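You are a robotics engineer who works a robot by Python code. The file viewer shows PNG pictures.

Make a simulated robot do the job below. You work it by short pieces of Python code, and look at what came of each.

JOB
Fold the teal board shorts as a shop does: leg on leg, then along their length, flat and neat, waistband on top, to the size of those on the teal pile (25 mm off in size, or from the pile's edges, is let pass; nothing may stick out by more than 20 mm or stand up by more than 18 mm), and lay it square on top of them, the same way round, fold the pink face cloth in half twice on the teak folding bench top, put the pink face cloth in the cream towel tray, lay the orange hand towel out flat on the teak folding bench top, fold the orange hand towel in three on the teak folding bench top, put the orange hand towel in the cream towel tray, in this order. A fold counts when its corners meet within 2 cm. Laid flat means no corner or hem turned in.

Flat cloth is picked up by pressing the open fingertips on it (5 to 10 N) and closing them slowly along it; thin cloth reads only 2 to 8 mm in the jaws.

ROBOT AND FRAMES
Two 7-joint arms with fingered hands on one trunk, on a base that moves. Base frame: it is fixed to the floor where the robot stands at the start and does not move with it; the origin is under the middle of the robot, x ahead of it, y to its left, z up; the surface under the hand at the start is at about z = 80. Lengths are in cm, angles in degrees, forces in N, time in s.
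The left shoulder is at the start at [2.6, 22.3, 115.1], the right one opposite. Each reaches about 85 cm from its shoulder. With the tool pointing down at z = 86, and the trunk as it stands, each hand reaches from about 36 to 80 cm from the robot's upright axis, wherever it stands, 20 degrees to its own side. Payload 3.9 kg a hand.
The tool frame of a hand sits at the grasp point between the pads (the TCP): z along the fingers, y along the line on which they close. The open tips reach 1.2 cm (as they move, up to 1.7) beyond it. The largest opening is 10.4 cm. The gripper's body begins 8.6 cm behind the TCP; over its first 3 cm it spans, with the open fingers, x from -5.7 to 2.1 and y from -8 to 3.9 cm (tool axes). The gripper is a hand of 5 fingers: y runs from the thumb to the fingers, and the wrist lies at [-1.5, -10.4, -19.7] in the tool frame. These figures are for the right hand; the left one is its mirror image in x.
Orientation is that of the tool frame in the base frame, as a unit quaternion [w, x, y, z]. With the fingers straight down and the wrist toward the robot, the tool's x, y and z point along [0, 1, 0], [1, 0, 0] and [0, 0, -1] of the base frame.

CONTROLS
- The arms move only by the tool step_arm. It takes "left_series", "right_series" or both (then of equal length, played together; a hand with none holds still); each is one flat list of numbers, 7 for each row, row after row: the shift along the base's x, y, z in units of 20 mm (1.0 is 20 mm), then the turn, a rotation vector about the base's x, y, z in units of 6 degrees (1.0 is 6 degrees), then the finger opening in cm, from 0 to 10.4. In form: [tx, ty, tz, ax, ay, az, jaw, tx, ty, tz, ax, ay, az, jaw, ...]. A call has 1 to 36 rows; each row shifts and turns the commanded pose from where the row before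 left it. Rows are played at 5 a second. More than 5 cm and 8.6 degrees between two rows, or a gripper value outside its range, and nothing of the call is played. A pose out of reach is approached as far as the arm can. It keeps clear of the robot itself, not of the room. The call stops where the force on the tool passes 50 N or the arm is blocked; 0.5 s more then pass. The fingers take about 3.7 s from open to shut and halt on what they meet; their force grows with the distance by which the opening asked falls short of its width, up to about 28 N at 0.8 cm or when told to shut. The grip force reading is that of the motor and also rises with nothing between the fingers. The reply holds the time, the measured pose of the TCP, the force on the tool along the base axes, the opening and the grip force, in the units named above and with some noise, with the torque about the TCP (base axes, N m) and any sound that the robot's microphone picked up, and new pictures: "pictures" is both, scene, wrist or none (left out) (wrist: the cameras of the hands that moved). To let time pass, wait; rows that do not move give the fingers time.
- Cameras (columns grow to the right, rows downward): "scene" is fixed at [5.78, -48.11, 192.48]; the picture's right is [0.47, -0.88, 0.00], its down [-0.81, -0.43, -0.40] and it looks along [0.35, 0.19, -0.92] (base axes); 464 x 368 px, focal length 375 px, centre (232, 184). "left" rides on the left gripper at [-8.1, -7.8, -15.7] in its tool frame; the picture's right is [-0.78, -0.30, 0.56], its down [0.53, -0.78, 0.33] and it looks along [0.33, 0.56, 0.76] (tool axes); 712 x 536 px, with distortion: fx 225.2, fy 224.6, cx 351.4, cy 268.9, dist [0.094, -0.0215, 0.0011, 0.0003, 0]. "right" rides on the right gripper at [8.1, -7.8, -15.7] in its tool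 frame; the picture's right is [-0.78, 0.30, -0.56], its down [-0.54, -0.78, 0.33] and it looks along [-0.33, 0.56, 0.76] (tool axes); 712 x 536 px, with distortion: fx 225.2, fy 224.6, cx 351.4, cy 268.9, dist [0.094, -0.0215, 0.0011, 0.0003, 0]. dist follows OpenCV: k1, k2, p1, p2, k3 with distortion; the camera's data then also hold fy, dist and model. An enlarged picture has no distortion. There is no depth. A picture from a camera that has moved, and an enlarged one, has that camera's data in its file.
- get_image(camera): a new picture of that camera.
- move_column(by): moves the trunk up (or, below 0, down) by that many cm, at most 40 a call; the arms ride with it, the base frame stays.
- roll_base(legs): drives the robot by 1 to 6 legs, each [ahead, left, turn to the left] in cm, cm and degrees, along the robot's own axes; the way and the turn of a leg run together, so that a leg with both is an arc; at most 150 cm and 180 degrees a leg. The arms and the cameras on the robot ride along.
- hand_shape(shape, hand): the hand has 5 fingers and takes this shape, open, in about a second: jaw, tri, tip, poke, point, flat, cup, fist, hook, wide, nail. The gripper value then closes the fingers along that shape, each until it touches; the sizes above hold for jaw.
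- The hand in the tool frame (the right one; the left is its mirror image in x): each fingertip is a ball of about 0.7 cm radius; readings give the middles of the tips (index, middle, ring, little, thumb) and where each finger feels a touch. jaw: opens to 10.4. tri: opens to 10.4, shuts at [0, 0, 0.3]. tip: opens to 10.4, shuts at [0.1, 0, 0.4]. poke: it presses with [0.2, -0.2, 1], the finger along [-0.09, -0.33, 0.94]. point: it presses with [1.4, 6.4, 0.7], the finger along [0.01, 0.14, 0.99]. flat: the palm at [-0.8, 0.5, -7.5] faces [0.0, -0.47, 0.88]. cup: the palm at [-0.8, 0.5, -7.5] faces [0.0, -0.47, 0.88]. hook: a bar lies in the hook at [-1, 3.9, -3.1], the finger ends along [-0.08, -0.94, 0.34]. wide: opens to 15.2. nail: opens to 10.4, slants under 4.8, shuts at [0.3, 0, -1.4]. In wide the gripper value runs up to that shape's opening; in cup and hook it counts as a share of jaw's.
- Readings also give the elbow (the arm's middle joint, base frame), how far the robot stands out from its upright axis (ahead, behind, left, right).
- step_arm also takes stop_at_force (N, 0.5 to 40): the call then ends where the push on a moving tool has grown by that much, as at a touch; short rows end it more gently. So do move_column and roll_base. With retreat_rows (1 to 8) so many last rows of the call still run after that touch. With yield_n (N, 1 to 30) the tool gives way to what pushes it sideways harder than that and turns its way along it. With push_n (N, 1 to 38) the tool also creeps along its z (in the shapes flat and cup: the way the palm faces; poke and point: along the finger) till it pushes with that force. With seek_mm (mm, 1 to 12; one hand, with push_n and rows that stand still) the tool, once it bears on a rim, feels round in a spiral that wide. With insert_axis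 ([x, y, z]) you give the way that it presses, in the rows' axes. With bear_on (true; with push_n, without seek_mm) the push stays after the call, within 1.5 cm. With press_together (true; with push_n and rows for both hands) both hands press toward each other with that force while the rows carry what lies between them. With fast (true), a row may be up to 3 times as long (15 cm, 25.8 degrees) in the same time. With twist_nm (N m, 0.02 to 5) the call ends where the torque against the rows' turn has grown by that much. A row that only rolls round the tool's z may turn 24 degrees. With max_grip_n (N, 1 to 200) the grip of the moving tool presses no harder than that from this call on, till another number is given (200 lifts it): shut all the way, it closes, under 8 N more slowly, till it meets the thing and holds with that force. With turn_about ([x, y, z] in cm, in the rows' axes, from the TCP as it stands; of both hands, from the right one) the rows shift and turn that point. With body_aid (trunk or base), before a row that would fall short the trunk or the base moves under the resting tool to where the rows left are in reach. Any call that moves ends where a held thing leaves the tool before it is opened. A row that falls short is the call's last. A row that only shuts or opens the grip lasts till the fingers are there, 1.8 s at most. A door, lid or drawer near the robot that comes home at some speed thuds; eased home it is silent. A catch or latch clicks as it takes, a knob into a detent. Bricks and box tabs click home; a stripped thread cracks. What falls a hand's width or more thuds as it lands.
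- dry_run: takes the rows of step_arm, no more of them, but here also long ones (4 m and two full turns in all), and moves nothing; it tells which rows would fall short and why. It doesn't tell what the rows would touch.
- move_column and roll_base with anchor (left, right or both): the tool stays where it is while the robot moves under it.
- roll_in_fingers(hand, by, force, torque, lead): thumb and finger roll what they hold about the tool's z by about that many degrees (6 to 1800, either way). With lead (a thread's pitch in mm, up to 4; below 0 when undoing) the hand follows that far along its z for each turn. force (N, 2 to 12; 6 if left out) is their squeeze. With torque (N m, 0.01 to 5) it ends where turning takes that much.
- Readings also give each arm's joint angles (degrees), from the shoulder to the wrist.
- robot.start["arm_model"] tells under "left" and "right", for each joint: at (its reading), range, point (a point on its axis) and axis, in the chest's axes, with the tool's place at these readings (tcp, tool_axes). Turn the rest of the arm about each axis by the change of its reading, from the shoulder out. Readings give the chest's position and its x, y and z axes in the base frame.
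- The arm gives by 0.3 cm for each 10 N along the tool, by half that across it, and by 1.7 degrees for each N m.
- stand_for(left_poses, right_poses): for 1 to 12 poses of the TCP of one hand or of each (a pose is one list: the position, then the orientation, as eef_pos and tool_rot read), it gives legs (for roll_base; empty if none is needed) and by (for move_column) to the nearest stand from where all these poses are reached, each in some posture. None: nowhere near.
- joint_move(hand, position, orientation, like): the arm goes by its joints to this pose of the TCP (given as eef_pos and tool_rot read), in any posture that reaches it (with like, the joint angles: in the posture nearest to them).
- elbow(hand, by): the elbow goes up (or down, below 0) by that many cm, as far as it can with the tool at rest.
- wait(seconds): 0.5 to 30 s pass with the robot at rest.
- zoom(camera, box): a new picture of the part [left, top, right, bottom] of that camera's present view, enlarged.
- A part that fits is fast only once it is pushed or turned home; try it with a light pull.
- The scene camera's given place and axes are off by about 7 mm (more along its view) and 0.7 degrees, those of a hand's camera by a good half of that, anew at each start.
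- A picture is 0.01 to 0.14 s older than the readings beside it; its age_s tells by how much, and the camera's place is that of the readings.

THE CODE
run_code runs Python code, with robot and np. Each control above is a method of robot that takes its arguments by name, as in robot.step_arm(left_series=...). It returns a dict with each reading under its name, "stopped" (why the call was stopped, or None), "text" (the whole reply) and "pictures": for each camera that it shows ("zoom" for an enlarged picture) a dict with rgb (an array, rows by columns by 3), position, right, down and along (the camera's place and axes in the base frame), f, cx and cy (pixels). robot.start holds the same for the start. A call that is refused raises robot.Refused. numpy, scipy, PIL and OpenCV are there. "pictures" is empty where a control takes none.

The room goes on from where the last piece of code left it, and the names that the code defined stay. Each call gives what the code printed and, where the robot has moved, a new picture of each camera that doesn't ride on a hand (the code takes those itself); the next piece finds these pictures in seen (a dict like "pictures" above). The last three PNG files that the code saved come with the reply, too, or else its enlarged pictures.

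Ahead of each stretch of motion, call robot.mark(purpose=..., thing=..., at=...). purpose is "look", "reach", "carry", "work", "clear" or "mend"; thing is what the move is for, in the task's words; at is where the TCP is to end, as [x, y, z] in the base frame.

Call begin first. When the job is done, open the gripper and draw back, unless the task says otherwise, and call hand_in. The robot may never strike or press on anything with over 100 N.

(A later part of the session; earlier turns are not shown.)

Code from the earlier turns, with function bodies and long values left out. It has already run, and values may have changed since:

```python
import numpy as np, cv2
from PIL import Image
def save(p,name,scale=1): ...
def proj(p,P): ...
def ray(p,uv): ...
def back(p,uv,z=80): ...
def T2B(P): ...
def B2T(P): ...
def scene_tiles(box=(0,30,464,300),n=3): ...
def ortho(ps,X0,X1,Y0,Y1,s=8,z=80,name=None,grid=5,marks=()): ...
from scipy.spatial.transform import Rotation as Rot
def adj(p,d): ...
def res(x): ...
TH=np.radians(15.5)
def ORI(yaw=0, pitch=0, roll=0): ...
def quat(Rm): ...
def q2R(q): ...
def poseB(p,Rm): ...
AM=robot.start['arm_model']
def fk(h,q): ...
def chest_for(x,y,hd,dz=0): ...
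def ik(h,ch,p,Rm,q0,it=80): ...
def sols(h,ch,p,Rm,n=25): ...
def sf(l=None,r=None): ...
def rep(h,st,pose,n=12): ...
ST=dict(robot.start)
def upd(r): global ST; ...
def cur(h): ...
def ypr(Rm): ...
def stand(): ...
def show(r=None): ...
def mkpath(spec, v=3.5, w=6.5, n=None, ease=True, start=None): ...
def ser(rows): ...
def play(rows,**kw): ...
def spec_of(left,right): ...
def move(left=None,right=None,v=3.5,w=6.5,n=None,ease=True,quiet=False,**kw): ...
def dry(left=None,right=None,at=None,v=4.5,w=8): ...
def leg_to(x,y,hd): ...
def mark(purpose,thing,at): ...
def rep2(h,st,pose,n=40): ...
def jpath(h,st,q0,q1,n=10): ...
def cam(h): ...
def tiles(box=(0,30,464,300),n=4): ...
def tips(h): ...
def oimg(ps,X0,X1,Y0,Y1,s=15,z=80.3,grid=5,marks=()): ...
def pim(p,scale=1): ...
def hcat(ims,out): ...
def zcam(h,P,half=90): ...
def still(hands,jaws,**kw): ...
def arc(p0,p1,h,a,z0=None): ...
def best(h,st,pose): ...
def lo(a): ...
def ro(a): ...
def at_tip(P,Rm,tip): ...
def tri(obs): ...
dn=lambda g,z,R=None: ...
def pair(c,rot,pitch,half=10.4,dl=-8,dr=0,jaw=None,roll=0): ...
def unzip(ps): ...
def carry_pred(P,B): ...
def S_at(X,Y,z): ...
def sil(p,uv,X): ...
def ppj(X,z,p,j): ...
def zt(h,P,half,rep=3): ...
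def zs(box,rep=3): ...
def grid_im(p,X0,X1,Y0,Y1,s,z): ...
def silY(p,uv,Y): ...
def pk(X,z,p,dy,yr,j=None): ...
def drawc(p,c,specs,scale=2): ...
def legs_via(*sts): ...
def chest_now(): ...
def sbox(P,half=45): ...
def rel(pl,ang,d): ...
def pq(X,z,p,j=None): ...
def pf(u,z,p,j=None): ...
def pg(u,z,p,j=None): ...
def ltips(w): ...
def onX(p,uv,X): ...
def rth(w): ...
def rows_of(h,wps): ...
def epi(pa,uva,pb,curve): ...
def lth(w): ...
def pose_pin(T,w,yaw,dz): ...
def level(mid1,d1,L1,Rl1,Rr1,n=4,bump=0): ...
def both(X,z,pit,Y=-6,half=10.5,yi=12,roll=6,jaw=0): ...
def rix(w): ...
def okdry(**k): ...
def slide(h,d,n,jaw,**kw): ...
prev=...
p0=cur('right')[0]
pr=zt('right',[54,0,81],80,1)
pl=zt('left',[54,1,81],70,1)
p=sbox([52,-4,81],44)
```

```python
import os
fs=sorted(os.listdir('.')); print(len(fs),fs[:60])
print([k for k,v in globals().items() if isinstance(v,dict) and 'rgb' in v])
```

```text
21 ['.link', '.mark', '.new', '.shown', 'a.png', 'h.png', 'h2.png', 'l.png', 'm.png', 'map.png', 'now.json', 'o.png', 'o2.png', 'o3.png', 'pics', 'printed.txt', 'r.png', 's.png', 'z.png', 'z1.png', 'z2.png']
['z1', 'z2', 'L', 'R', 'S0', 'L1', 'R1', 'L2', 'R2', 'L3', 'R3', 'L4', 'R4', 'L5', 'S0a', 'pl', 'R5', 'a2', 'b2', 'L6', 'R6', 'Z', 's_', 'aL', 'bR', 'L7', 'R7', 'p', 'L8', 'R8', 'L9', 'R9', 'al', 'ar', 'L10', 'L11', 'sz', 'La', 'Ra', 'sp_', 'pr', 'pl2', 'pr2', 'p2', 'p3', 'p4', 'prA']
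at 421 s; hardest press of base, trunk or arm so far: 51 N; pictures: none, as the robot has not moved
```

```python
fs=[f for f in os.listdir('pics') if f.endswith('.png')]; fs.sort(key=lambda f:int(f.split('_')[0]) if f.split('_')[0].isdigit() else -1); print(len(fs),fs[:5],fs[-3:])
sel=[]
for f in fs:
    k=f.split('_')[0]
    if not k.isdigit() or int(k)>895: continue
    im_=np.asarray(Image.open('pics/'+f).convert('RGB').resize((116,92))).astype(int)
    pink=((im_[...,0]>im_[...,1]+30)&(im_[...,2]>im_[...,1]+8)).mean()
    if 'zoom' in f and pink>0.12: sel.append(f)
print(len(sel)); sel2=sel[-110:][::2]
from PIL import ImageDraw
sh=Image.new('RGB',(8*200,7*160))
for i,f in enumerate(sel2[:56]):
    t=Image.open('pics/'+f).convert('RGB').resize((200,158)); ImageDraw.Draw(t).text((3,3),f,fill=(255,255,0)); sh.paste(t,((i%8)*200,(i//8)*160))
sh.save('s.png')
```

```text
1220 ['000_scene.png', '000_left.png', '000_right.png', '001_scene.png', '002_zoom.png'] ['1471_zoom.png', '1472_zoom.png', '1473_scene.png']
94
at 421 s; hardest press of base, trunk or arm so far: 51 N; pictures: s.png
```

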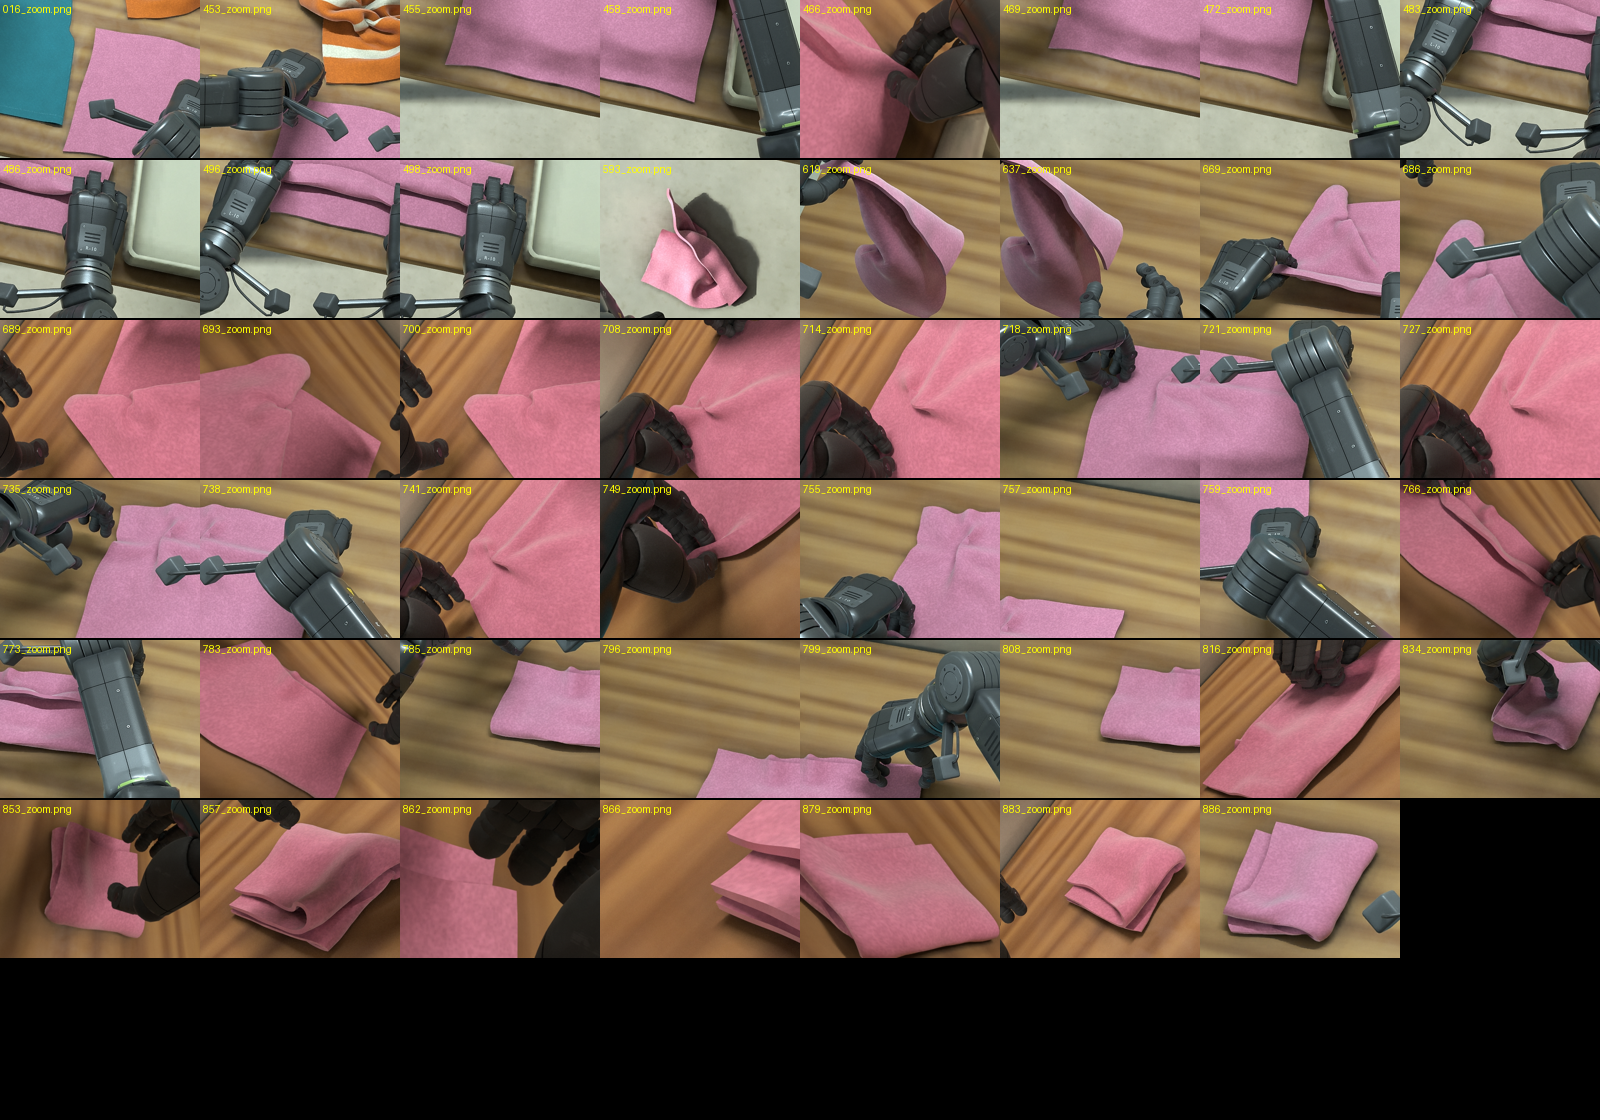

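```python
names=['735_zoom.png','755_zoom.png','773_zoom.png','785_zoom.png','799_zoom.png','816_zoom.png']
sh=Image.new('RGB',(3*540,2*428))
for i,f in enumerate(names): sh.paste(Image.open('pics/'+f).convert('RGB').resize((540,428)),((i%3)*540,(i//3)*428))
sh.save('s.png')
pr=zt('right',[54,-8,81],200,1); hcat([pim(pr)],'h.png')
```

```text
at 421 s; hardest press of base, trunk or arm so far: 51 N; pictures: s.png, h.png
```

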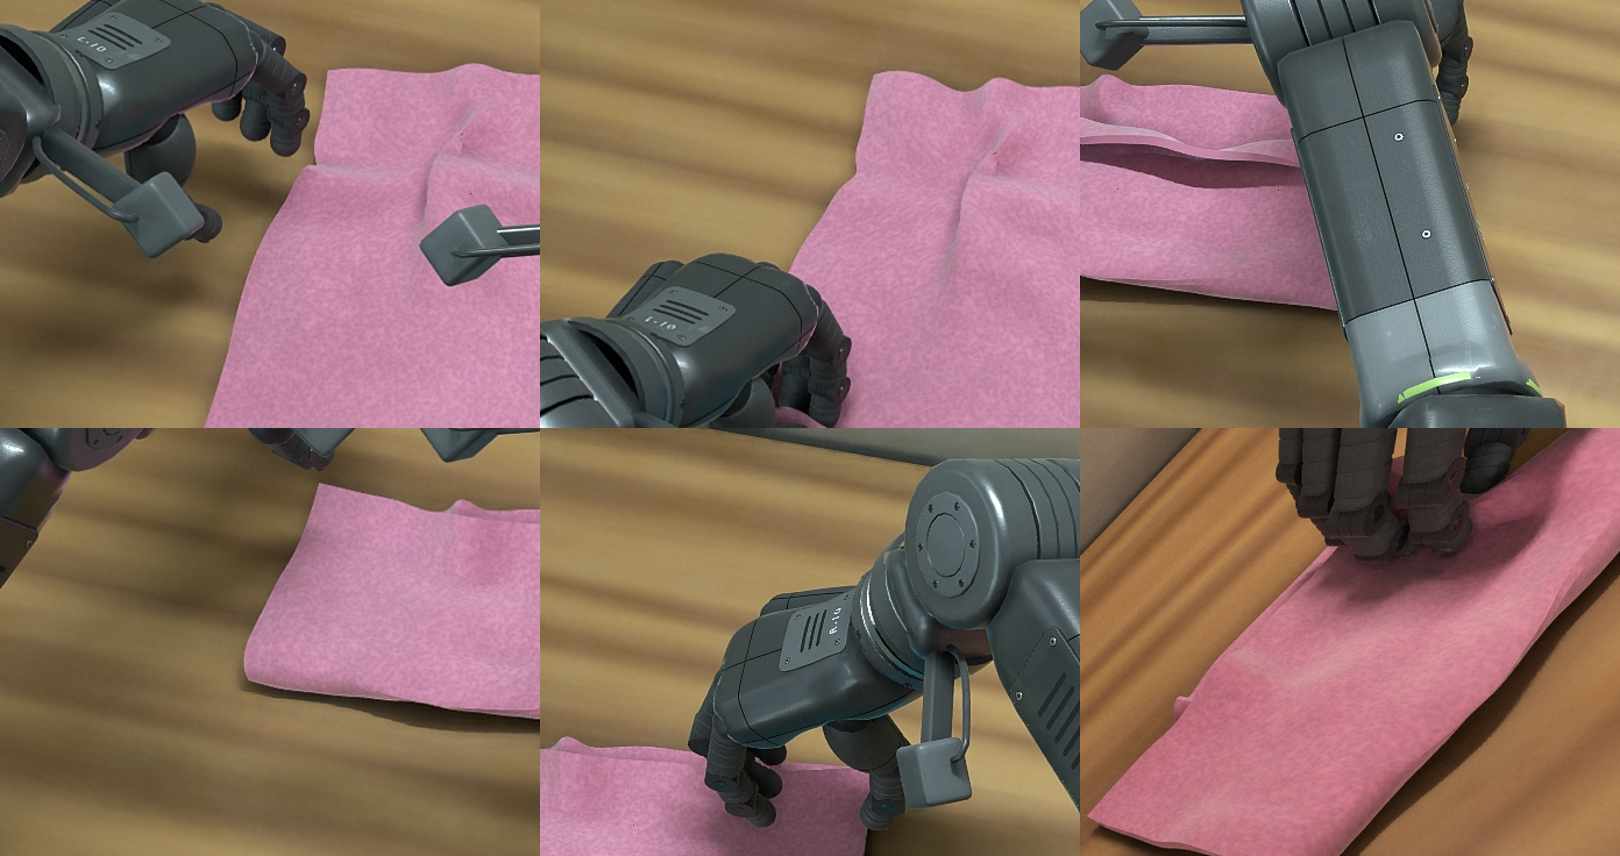

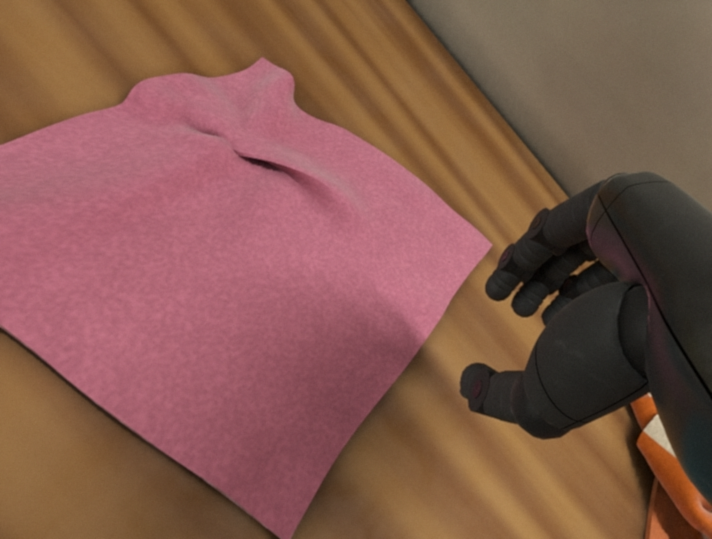

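```python
LW=[([39.2,5.5,83.2],ORI(-12,20,-2),2.6),([40.5,10,85.5],ORI(-12,12,0),3.2),([44,14,92],ORI(-12,8,0),3.3)]
RW=[([51.5,-12,89],ORI(8,3,0),5.0),([51,-8,85],ORI(-10,0,0),6.0),([51,-7.5,82.2],ORI(-12,0,0),6.0)]
RT=[([53.7,-7.2,81.6],ORI(30,0,0),6.0),([56.3,-7,81.6],ORI(73,0,0),6.0)]
if okdry(left=LW,right=RW) and okdry(right=RW+RT):
    mark('mend','pink face cloth',RT[-1][0])
    still(['left'],[0.9,1.6,2.2])
    move(left=LW,right=RW,v=2.4,quiet=True)
    r=still(['right'],[6.0]*3,push_n=5); z=cur('right')[0][2]; print(z,tips('right')[:,2])
    RT=[(np.r_[a[0][:2],z],a[1],a[2]) for a in RT]
    move(right=RT,w=5.5,push_n=4)
    p0=cur('right')[0]
    move(right=[(p0+[0,0,3],ORI(73,0,0),6.0),([47,-22,92],ORI(25,5,0),3.3)],v=3,w=7,quiet=True)
    pl=zt('left',[54,-6,81],170,1); pr=zt('right',[54,-6,81],200,1)
    hcat([pim(pl),pim(pr)],'h.png')
    p=sbox([55,-6,81],48)
    hcat([pim(p,2),oimg([p],36,72,-24,12,s=20,z=80.5,grid=4)],'s.png')
```

```text
Traceback (most recent call last):
  File "code8", line 67, in dry
    rows=mkpath(spec,v,w,ease=False); N=len(next(iter(rows.values())))
  File "code8", line 25, in mkpath
    p0,Rm0=start[h] if start else cur(h)
                                  ~~~^^^
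  File "code8", line 10, in cur
    def cur(h): return B2T(ST[h+'_eef_pos']), RT.T@q2R(ST[h+'_tool_rot'])
                       ~~~^^^^^^^^^^^^^^^^^^
  File "code3", line 5, in B2T
    def B2T(P): return np.asarray(P,float)@RT
                       ~~~~~~~~~~~~~~~~~~~^~~
ValueError: setting an array element with a sequence. The requested array has an inhomogeneous shape after 2 dimensions. The detected shape was (2, 3) + inhomogeneous part.
at 421 s; hardest press of base, trunk or arm so far: 51 N; pictures: none, as the robot has not moved
```

```python
print(TH)
RT=Rot.from_euler('z',15.5,degrees=True).as_matrix()
print(cur('left')[0],stand())
import types
used=set()
for k,v in list(globals().items()):
    if isinstance(v,types.FunctionType):
        def names(c):
            s=set(c.co_names)
            for x in c.co_consts:
                if isinstance(x,types.CodeType): s|=names(x)
            return s
        used|={n for n in names(v.__code__) if n in globals() and not isinstance(globals()[n],(types.FunctionType,types.ModuleType,type))}
print(sorted(used))
TW=[([53.7,-7.2,81.6],ORI(30,0,0),6.0),([56.3,-7,81.6],ORI(73,0,0),6.0)]
print(okdry(left=LW,right=RW),okdry(right=RW+TW))
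```

```text
0.27052603405912107
[39.07  4.61 83.38] [  0.76 -11.91   8.4 ]
['AM', 'DC', 'H', 'JAW', 'R0', 'RT', 'S0', 'S0a', 'ST', 'T', 'THd', 'cams', 'obs', 'robot', 'zp']
True True
at 421 s; hardest press of base, trunk or arm so far: 51 N; pictures: scene
```

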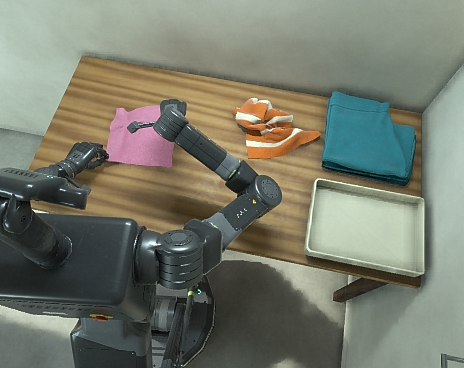

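```python
mark('mend','pink face cloth',TW[-1][0])
still(['left'],[0.9,1.6,2.2])
move(left=LW,right=RW,v=2.4,quiet=True)
r=still(['right'],[6.0]*3,push_n=5); z=cur('right')[0][2]; print(z,tips('right')[:,2])
TW=[(np.r_[a[0][:2],z],a[1],a[2]) for a in TW]
r=move(right=TW,w=5.5,push_n=4)
p0=cur('right')[0]
move(right=[(p0+[0,0,3],ORI(73,0,0),6.0),([47,-22,92],ORI(25,5,0),3.3)],v=3,w=7,quiet=True)
pl=zt('left',[54,-6,81],170,1); pr=zt('right',[54,-6,81],200,1)
hcat([pim(pl),pim(pr)],'h.png')
p=sbox([55,-6,81],48)
hcat([pim(p,2),oimg([p],36,72,-24,12,s=20,z=80.5,grid=4)],'s.png')
```

```text
81.61999999999999 [81.31 81.23 81.69 82.83 81.32]
stopped: None
t 430.8 stand [  0.76 -11.91   8.4 ] chest z 115.49
left [44.01 14.05 91.97] ypr [-12.3   8.2   0. ] w 3.07 gf 0.1 F [-0.5 -0.1 -0.3] elb [ 12.  41. 114.] q [ 90  64 -97 126  46 -52  57]
right [56.4  -7.05 81.5 ] ypr [72.6  0.3 -0.1] w 5.95 gf 0.0 F [-0.4 -0.6  4.3] elb [ 34. -40.  99.] q [ 59  22 -59  75  70 -62 -24]
at 433 s; hardest press of base, trunk or arm so far: 51 N; pictures: scene, h.png, s.png
```

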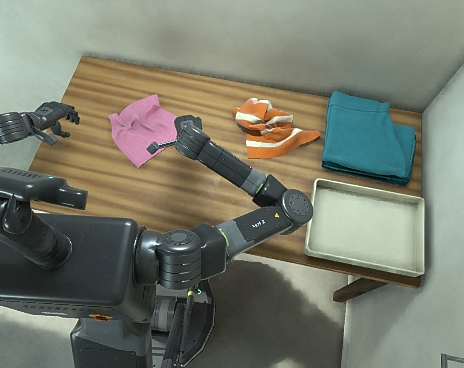

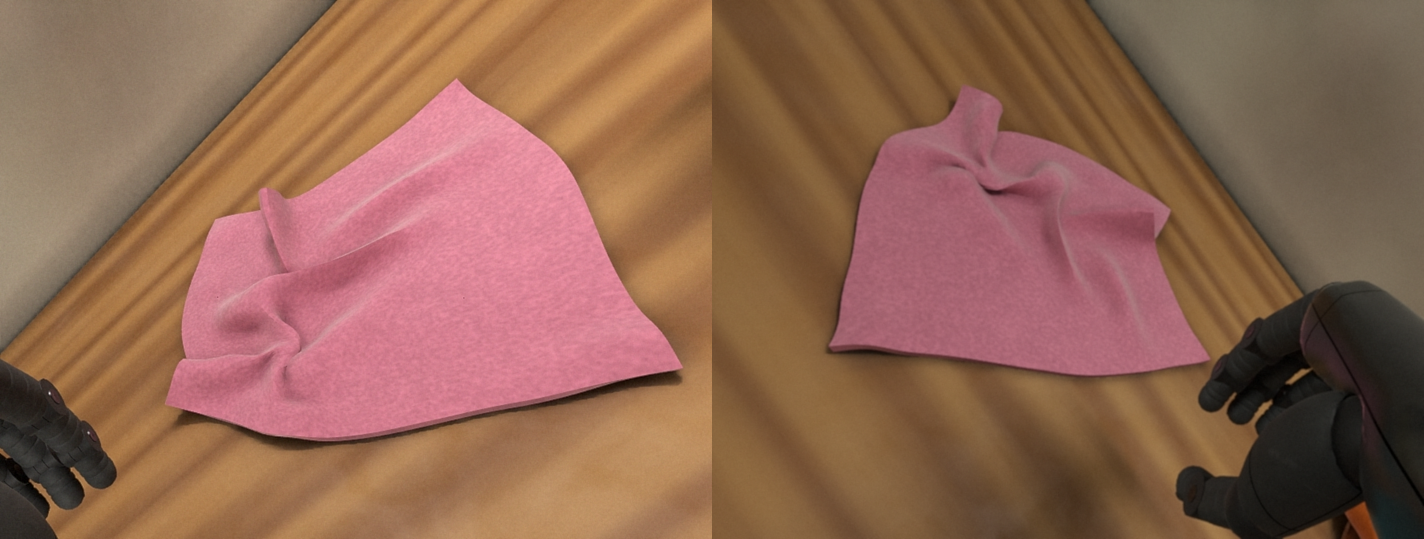

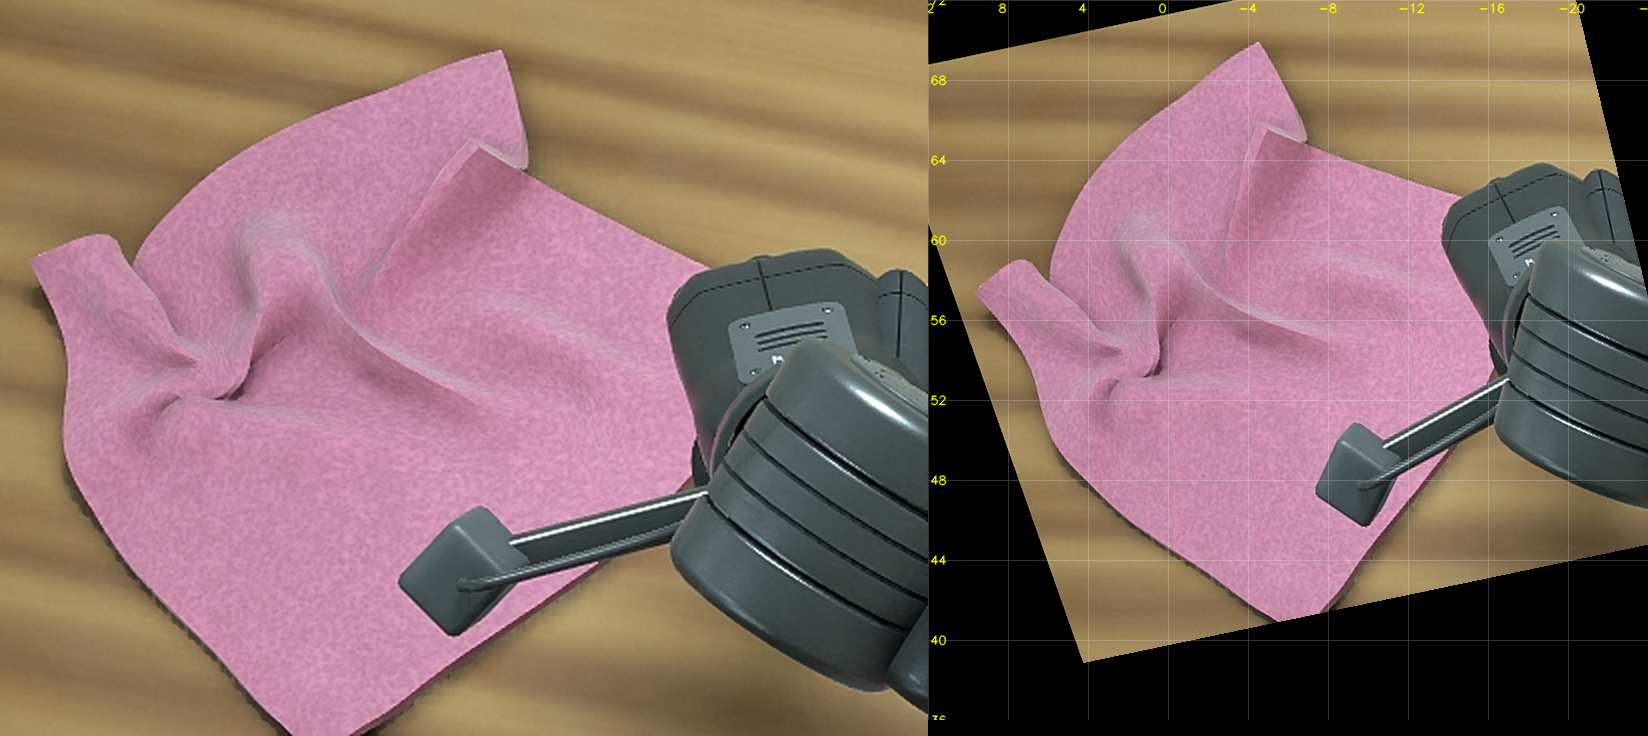

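```python
print('FL',tri([(pl,np.array([166,403])),(pr,np.array([962-712,86])),(p,np.array([31/2,260/2]))]))
print('NL',tri([(pl,np.array([682,368])),(pr,np.array([832-712,346]))]))
pl=zt('left',[56,7.5,81],50,1); pr=zt('right',[42,-6,80.5],70,1)
hcat([pim(pl),pim(pr)],'h.png')
p=sbox([56,7,81],18); p2=sbox([42,-6,80.5],18)
hcat([oimg([p],50,62,1,13,s=50,z=80.8,grid=2),oimg([p2],36,48,-12,0,s=50,z=80.5,grid=2)],'s.png')
st=(*stand(),0)
for yaw in (-5,-15,-25): print(best('right',st,(np.array([42,-6,81.4]),ORI(yaw,2,0))))
```

```text
FL (array([56.49,  8.81, 82.03]), [0.1, 0.7, 0.5])
NL (array([39.88, -6.72, 80.9 ]), [5.2, 3.7])
(np.float64(16.268567784770966), array([ 75.32,  15.33, -99.67, 111.86,  32.44, -98.73, 111.93]), array([ 38.08, -35.65, 104.93]))
(np.float64(9.724203005133475), array([  74.  ,   12.14,  -97.98,  108.51,   34.69, -105.28,  118.94]), array([ 37.9 , -33.85, 104.18]))
(np.float64(3.907190776629264), array([  72.57,    9.17,  -96.  ,  104.61,   37.05, -111.09,  125.68]), array([ 37.6 , -32.19, 103.4 ]))
at 433 s; hardest press of base, trunk or arm so far: 51 N; pictures: h.png, s.png
```

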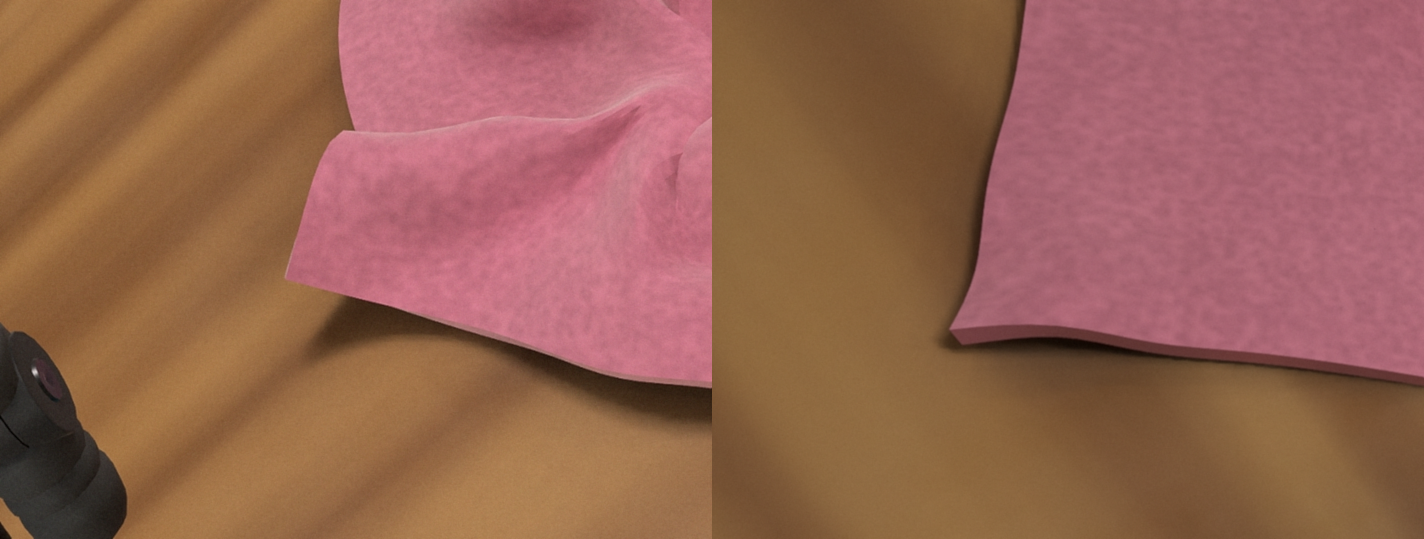

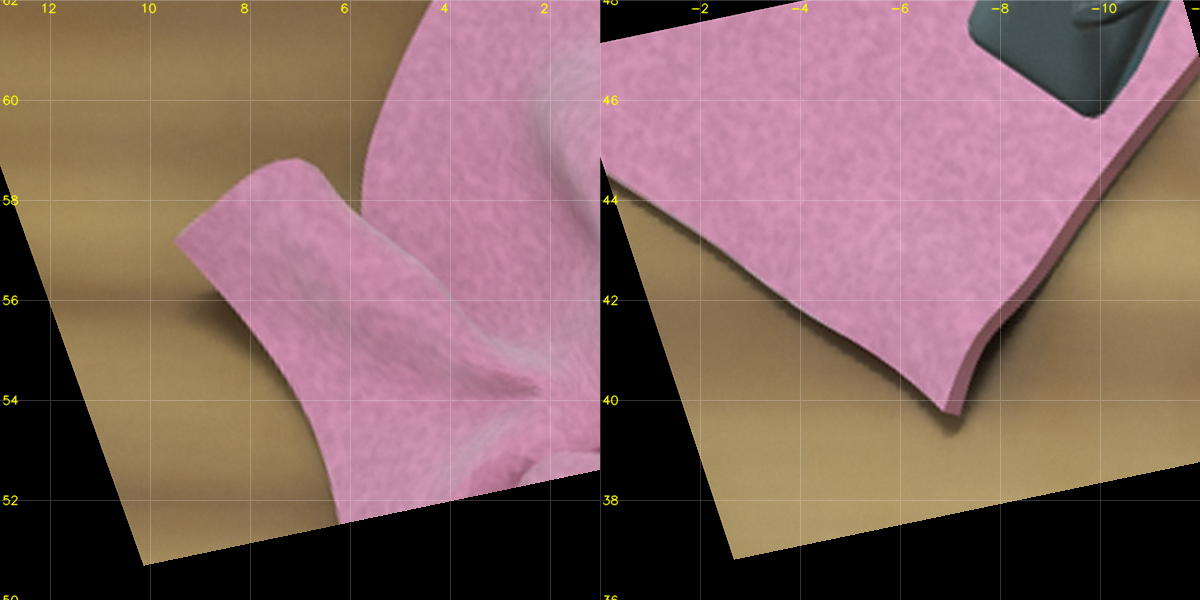

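```python
Rm=ORI(-8,1,0); G=np.array([41.35,-5.9,81.7])
RW=[([43,-10,87],ORI(3,2,0),2.7),(G+[0,0,2.5],Rm,2.7),(G,Rm,2.7)]
if okdry(right=RW):
    mark('mend','pink face cloth',G)
    move(right=RW,v=2.6,quiet=True)
    still(['right'],[2.7]*3,push_n=6)
    r=still(['right'],list(np.linspace(2.7,0,7)[1:])+[0],push_n=6,max_grip_n=12); show(r)
    pr=zt('right',G,70,1); pl=zt('left',G,50,1); hcat([pim(pl),pim(pr)],'h.png')
```

```text
stopped: None
t 439.6 stand [  0.76 -11.91   8.4 ] chest z 115.47
left [44.01 14.08 92.  ] ypr [-12.3   8.4   0. ] w 3.07 gf 0.1 F [-0.3 -0.1  0. ] elb [ 12.  41. 114.] q [ 90  64 -97 126  46 -52  57]
right [41.46 -5.87 81.37] ypr [-8.1  1.4 -0. ] w 0.83 gf 12.0 F [2.  0.5 7.5] elb [ 30. -35.  93.] q [  48   12  -72  111    8 -111   87]
at 440 s; hardest press of base, trunk or arm so far: 51 N; pictures: scene, h.png
```

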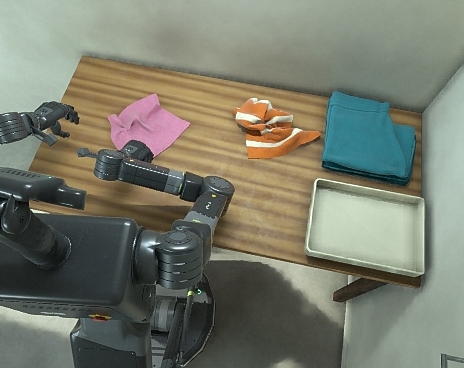

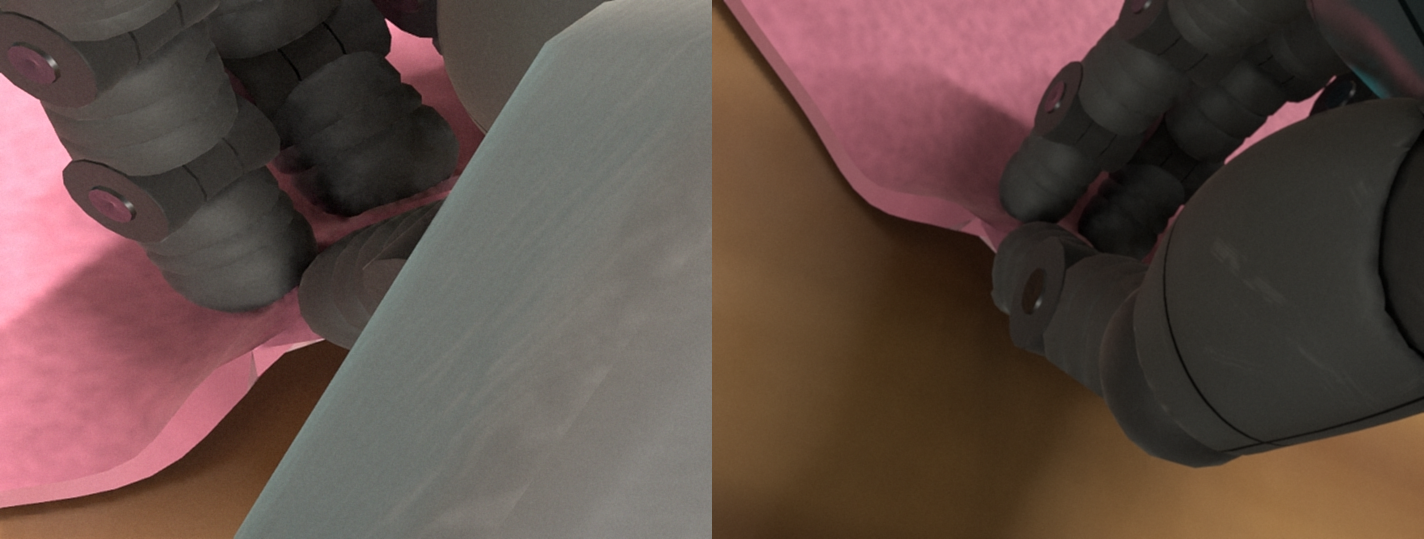

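```python
move(right=[([44,-7,87],ORI(-2,6,0),0)],v=2)
G=cur('right')[0]
pr=zt('right',G,80,1); pl=zt('left',G,70,1); hcat([pim(pl),pim(pr)],'h.png')
p=sbox(G,20); hcat([pim(p,1.6)],'s.png')
```

```text
stopped: None
t 441.2 stand [  0.76 -11.91   8.4 ] chest z 115.47
left [44.06 14.08 91.98] ypr [-12.3   8.2   0. ] w 3.07 gf 0.0 F [-0.5 -0.2  0. ] elb [ 12.  41. 114.] q [ 90  64 -97 126  46 -52  57]
right [43.86 -7.04 86.75] ypr [-2.   5.6 -0.1] w 0.7 gf 12.1 F [ 0.6 -0.3  0.2] elb [ 32. -37.  95.] q [  53   15  -69  116   10 -111   80]
at 441 s; hardest press of base, trunk or arm so far: 51 N; pictures: scene, h.png, s.png
```

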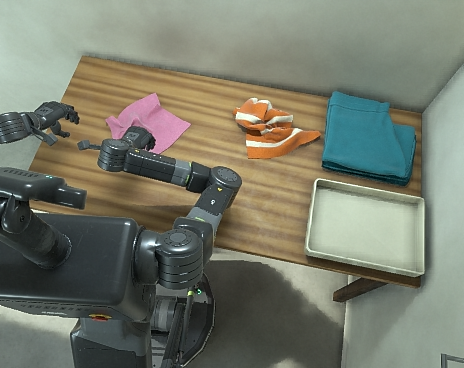

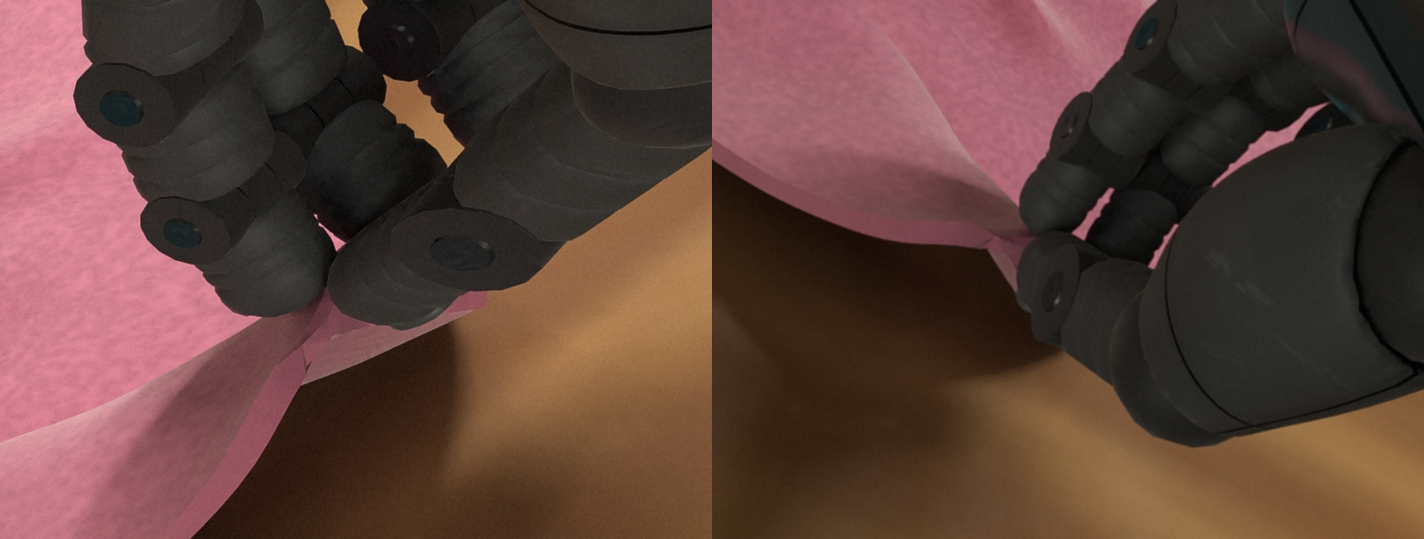

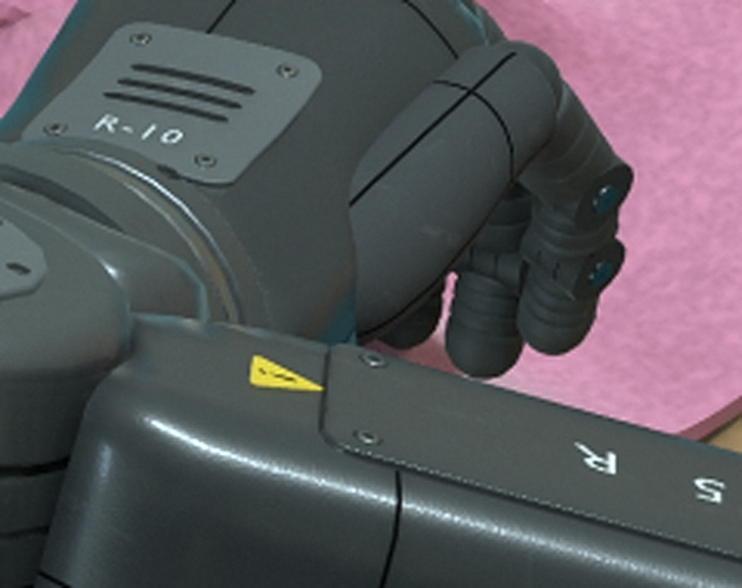

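```python
RW=[([50,-9,100],ORI(4,12,4),0),([56,-10,123],ORI(5,20,10),0)]
LW=[([45,13,98],ORI(10,5,-24),3.2),([46,10,103],ORI(35,3,-55),3.4)]
if okdry(left=LW,right=RW):
    mark('mend','pink face cloth',RW[-1][0])
    move(left=LW,right=RW,v=3.2,w=7)
    robot.wait(seconds=0.8)
    pl=zt('left',[56,-8,103],210,1); pr=zt('right',[56,-8,105],150,1)
    hcat([pim(pl),pim(pr)],'h.png')
```

```text
stopped: None
t 445.1 stand [  0.76 -11.91   8.4 ] chest z 115.51
left [ 45.98   9.95 103.  ] ypr [ 35.    2.9 -54.6] w 3.14 gf 0.1 F [-0.6 -0.2 -0.1] elb [  9.  42. 112.] q [ 78  69 -80 135  28 -52 130]
right [ 56.09  -9.96 122.92] ypr [ 4.9 19.9  9.8] w 0.7 gf 11.8 F [ 0.6 -0.2  0.1] elb [ 39. -37. 115.] q [  90   16  -41  100   36 -107   55]
at 447 s; hardest press of base, trunk or arm so far: 51 N; pictures: scene, h.png
```

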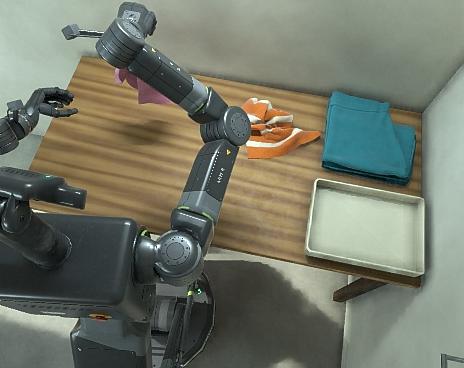

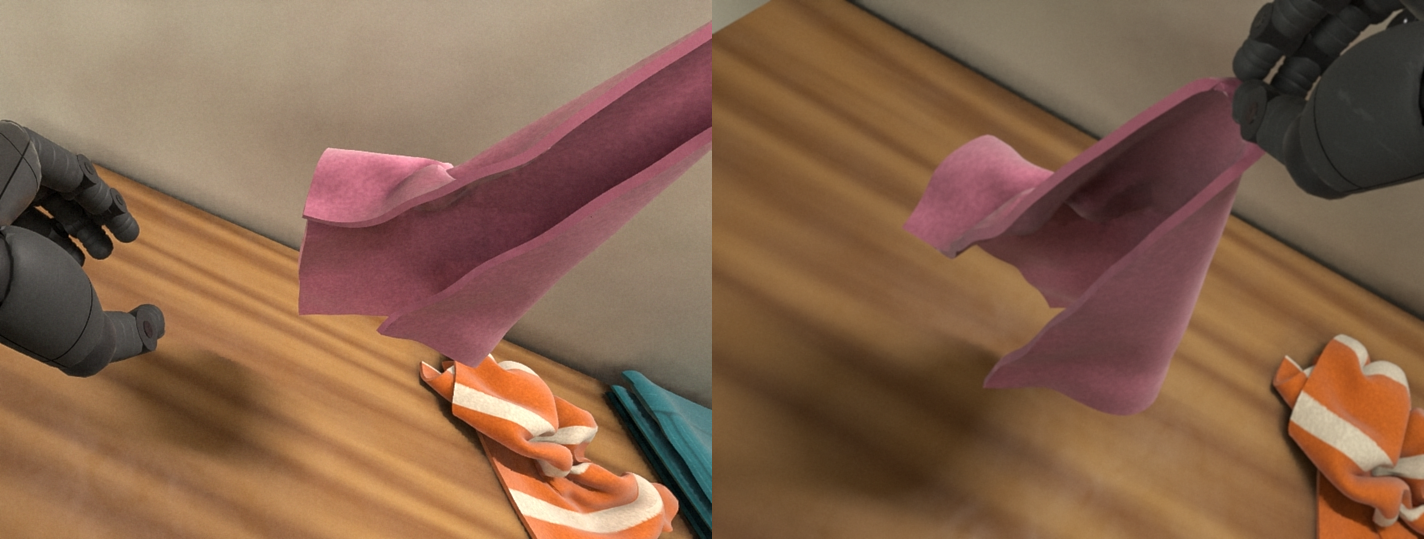

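```python
C,e=tri([(pl,np.array([303,215])),(pr,np.array([905-712,227]))]); print(C,e)
pl=zt('left',C+[0,-2,0],70,1); pr=zt('right',C+[0,-2,0],48,1)
hcat([pim(pl),pim(pr)],'h.png')
```

```text
[ 55.81   0.   103.68] [5.2, 6.6]
at 450 s; hardest press of base, trunk or arm so far: 51 N; pictures: h.png
```

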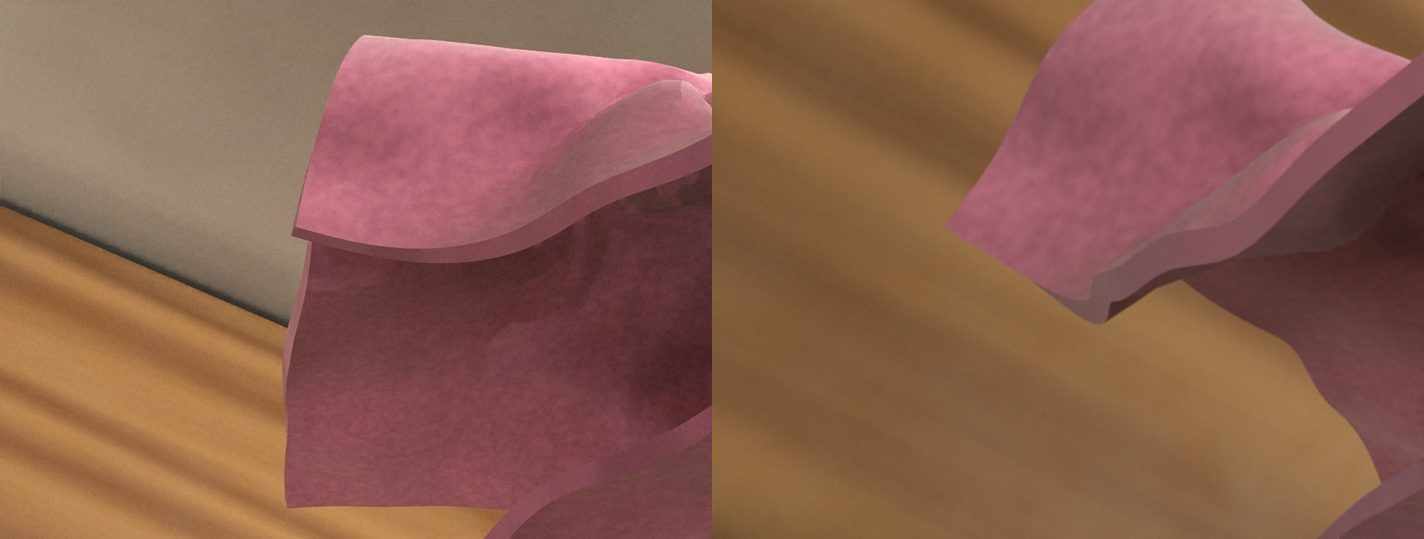

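```python
C,e=tri([(pl,np.array([294,230])),(pr,np.array([946-712,226]))]); print(C,e)
cr=[(x-712,y) for x,y in [(946,226),(1000,260),(1060,295),(1088,298),(1100,275),(1150,245),(1200,225),(1250,190),(1330,135)]]
for uv in [(330,240),(380,247),(440,248),(500,238),(560,205)]: print('held',uv,epi(pl,uv,pr,cr)[:2])
cr=[(x-712,y) for x,y in [(946,226),(985,175),(1015,120),(1040,65),(1070,25),(1095,0)]]
for uv in [(303,195),(318,145),(332,90),(350,50)]: print('side',uv,epi(pl,uv,pr,cr)[:2])
```

```text
[ 55.68   0.   103.72] [4.4, 5.8]
held (330, 240) (array([ 61.52,  -4.05, 100.02]), [0.1, 0.1])
held (380, 247) (array([ 58.74,  -3.54, 102.28]), [0.2, 0.4])
held (440, 248) (array([ 54.81,  -2.06, 105.39]), [0.1, 0.1])
held (500, 238) (array([ 54.84,  -2.82, 106.15]), [0.0, 0.2])
held (560, 205) (array([ 54.71,  -3.05, 107.41]), [0.1, 0.3])
side (303, 195) (array([ 56.67,  -0.02, 104.08]), [0.4, 0.4])
side (318, 145) (array([ 57.51,   0.11, 104.93]), [0.4, 0.6])
side (332, 90) (array([ 58.71,   0.15, 105.68]), [0.0, 0.2])
side (350, 50) (array([ 58.76,   0.17, 106.54]), [11.7, 15.5])
at 450 s; hardest press of base, trunk or arm so far: 51 N; pictures: none, as the robot has not moved
```

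```python
nrm=np.array([-0.46,0.6,0.65]); ds=np.array([0.84,0.05,0.55]); dh=np.array([-0.35,-0.8,0.48]); pR=cur('right')[0]
rg=np.array(AM['left']['range']); print(rg)
q0=np.array(ST['left_joint angles'],float); ch=chest_for(*stand(),0); res=[]
for psi in (0,-20,-35):
    Rz=Rot.from_euler('z',psi,degrees=True).as_matrix(); n_,s_,h_=Rz@nrm,Rz@ds,Rz@dh
    Gp=pR+Rz@(C+1.5*ds+1.3*dh-pR)+[2,-2,4]
    for yaw in (20,40,60,80):
        for pit in (10,25,40,55,70):
            for roll in (-40,-60,-80,-100):
                Rm=ORI(yaw,pit,roll); mis=np.degrees(np.arccos(Rm[:,1]@n_/np.linalg.norm(n_)))
                ap=np.degrees(np.arctan2(Rm[:,2]@h_,Rm[:,2]@s_))
                if mis>38 or not -30<ap<70: continue
                q,e,pts=ik('left',ch,Gp,Rm,q0,it=40); m=np.minimum(q-rg[:,0],rg[:,1]-q).min()
                if e<.1: res.append((round(m),psi,yaw,pit,roll,round(mis),round(ap),q.round().astype(int),pts[3].round()))
res.sort(key=lambda a:-min(a[0],22)+0.5*a[5])
for a in res[:14]: print(a)
```

```text
[[ -66.  170.]
 [ -23.  147.]
 [-147.  147.]
 [   2.  144.]
 [-164.  164.]
 [-115.  115.]
 [-172.  172.]]
(22, -20, 80, 55, -100, 23, -20, array([ 68,  20, -87,  91, -62, -77, 150]), array([ 27.,  24., 101.]))
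(16, -20, 80, 40, -100, 21, -20, array([ 67,  16, -85,  91, -56, -84, 156]), array([ 28.,  22., 101.]))
(29, -20, 80, 70, -100, 33, -21, array([ 69,  23, -89,  91, -68, -69, 143]), array([ 27.,  26., 102.]))
(25, 0, 80, 55, -100, 34, -2, array([ 67,  23, -88,  98, -62, -80, 147]), array([ 26.,  26., 101.]))
(31, -20, 60, 55, -80, 34, -25, array([ 71,  25, -87,  99, -48, -70, 141]), array([ 27.,  27., 104.]))
(27, -20, 60, 40, -80, 36, -26, array([ 72,  23, -85, 102, -36, -75, 145]), array([ 27.,  26., 104.]))
(18, 0, 80, 40, -100, 36, -3, array([ 66,  19, -86,  98, -56, -87, 154]), array([ 27.,  23., 100.]))
(14, 0, 80, 55, -80, 34, -25, array([  77,   15,  -96,  100,  -41, -101,  131]), array([ 30.,  22., 106.]))
(14, -35, 40, 55, -80, 37, -21, array([ 63,  27, -72,  91, -64, -36, 158]), array([ 25.,  28., 101.]))
(8, -20, 80, 25, -100, 28, -21, array([ 66,  12, -83,  91, -49, -89, 164]), array([ 28.,  20., 100.]))
(10, 0, 80, 40, -80, 36, -26, array([  77,   13,  -92,  101,  -33, -105,  140]), array([ 30.,  21., 106.]))
(3, -35, 60, 25, -100, 31, -17, array([ 57,  17, -69,  91, -55, -57, 169]), array([25., 22., 97.]))
(3, -20, 60, 40, -100, 36, -3, array([ 60,  24, -74,  94, -65, -56, 169]), array([24., 26., 98.]))
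at 450 s; hardest press of base, trunk or arm so far: 51 N; pictures: none, as the robot has not moved
```

```python
Rz=Rot.from_euler('z',-15,degrees=True).as_matrix(); Gp=pR+Rz@(C+1.5*ds+1.3*dh-pR)+[2,-2,3]
Rm=ORI(80,55,-100); print(Rm.round(2),Gp)
LW=[([47,5,104.5],ORI(55,28,-78),3.4),(Gp-Rm[:,2]*6.5,Rm,3.4)]
RW=[(pR+[1,-1,1.5],ORI(-2,20,10),0),(pR+[2,-2,3],ORI(-10,20,10),0)]
if okdry(left=LW,right=RW):
    mark('mend','pink face cloth',Gp)
    move(left=LW,right=RW,v=2.5,w=6.5)
    robot.wait(seconds=0.6)
    pl=zt('left',Gp,100,1); pr=zt('right',Gp,70,1)
    hcat([pim(pl),pim(pr)],'h.png'); print(tips('left'))
```

```text
[[ 0.31  0.1   0.95]
 [ 0.76  0.56 -0.31]
 [-0.56  0.82  0.1 ]] [ 60.8   -3.37 108.17]
stopped: None
t 453.8 stand [  0.76 -11.91   8.4 ] chest z 115.47
left [ 54.64  -1.39 107.5 ] ypr [  80.   55. -100.] w 3.17 gf 0.1 F [-0.5 -0.1  0. ] elb [ 24.  28. 100.] q [ 63  28 -90 106 -66 -83 146]
right [ 58.06 -11.94 125.94] ypr [-9.9 20.3 10.1] w 0.7 gf 12.5 F [0.5 0.6 0.1] elb [ 39. -37. 121.] q [ 101   17  -52   92   37 -110   66]
[[ 55.1   -0.65 109.69]
 [ 55.57   0.68 108.9 ]
 [ 55.71   2.06 107.84]
 [ 55.08   3.61 107.16]
 [ 54.7   -2.9  105.46]]
at 455 s; hardest press of base, trunk or arm so far: 51 N; pictures: scene, h.png
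```

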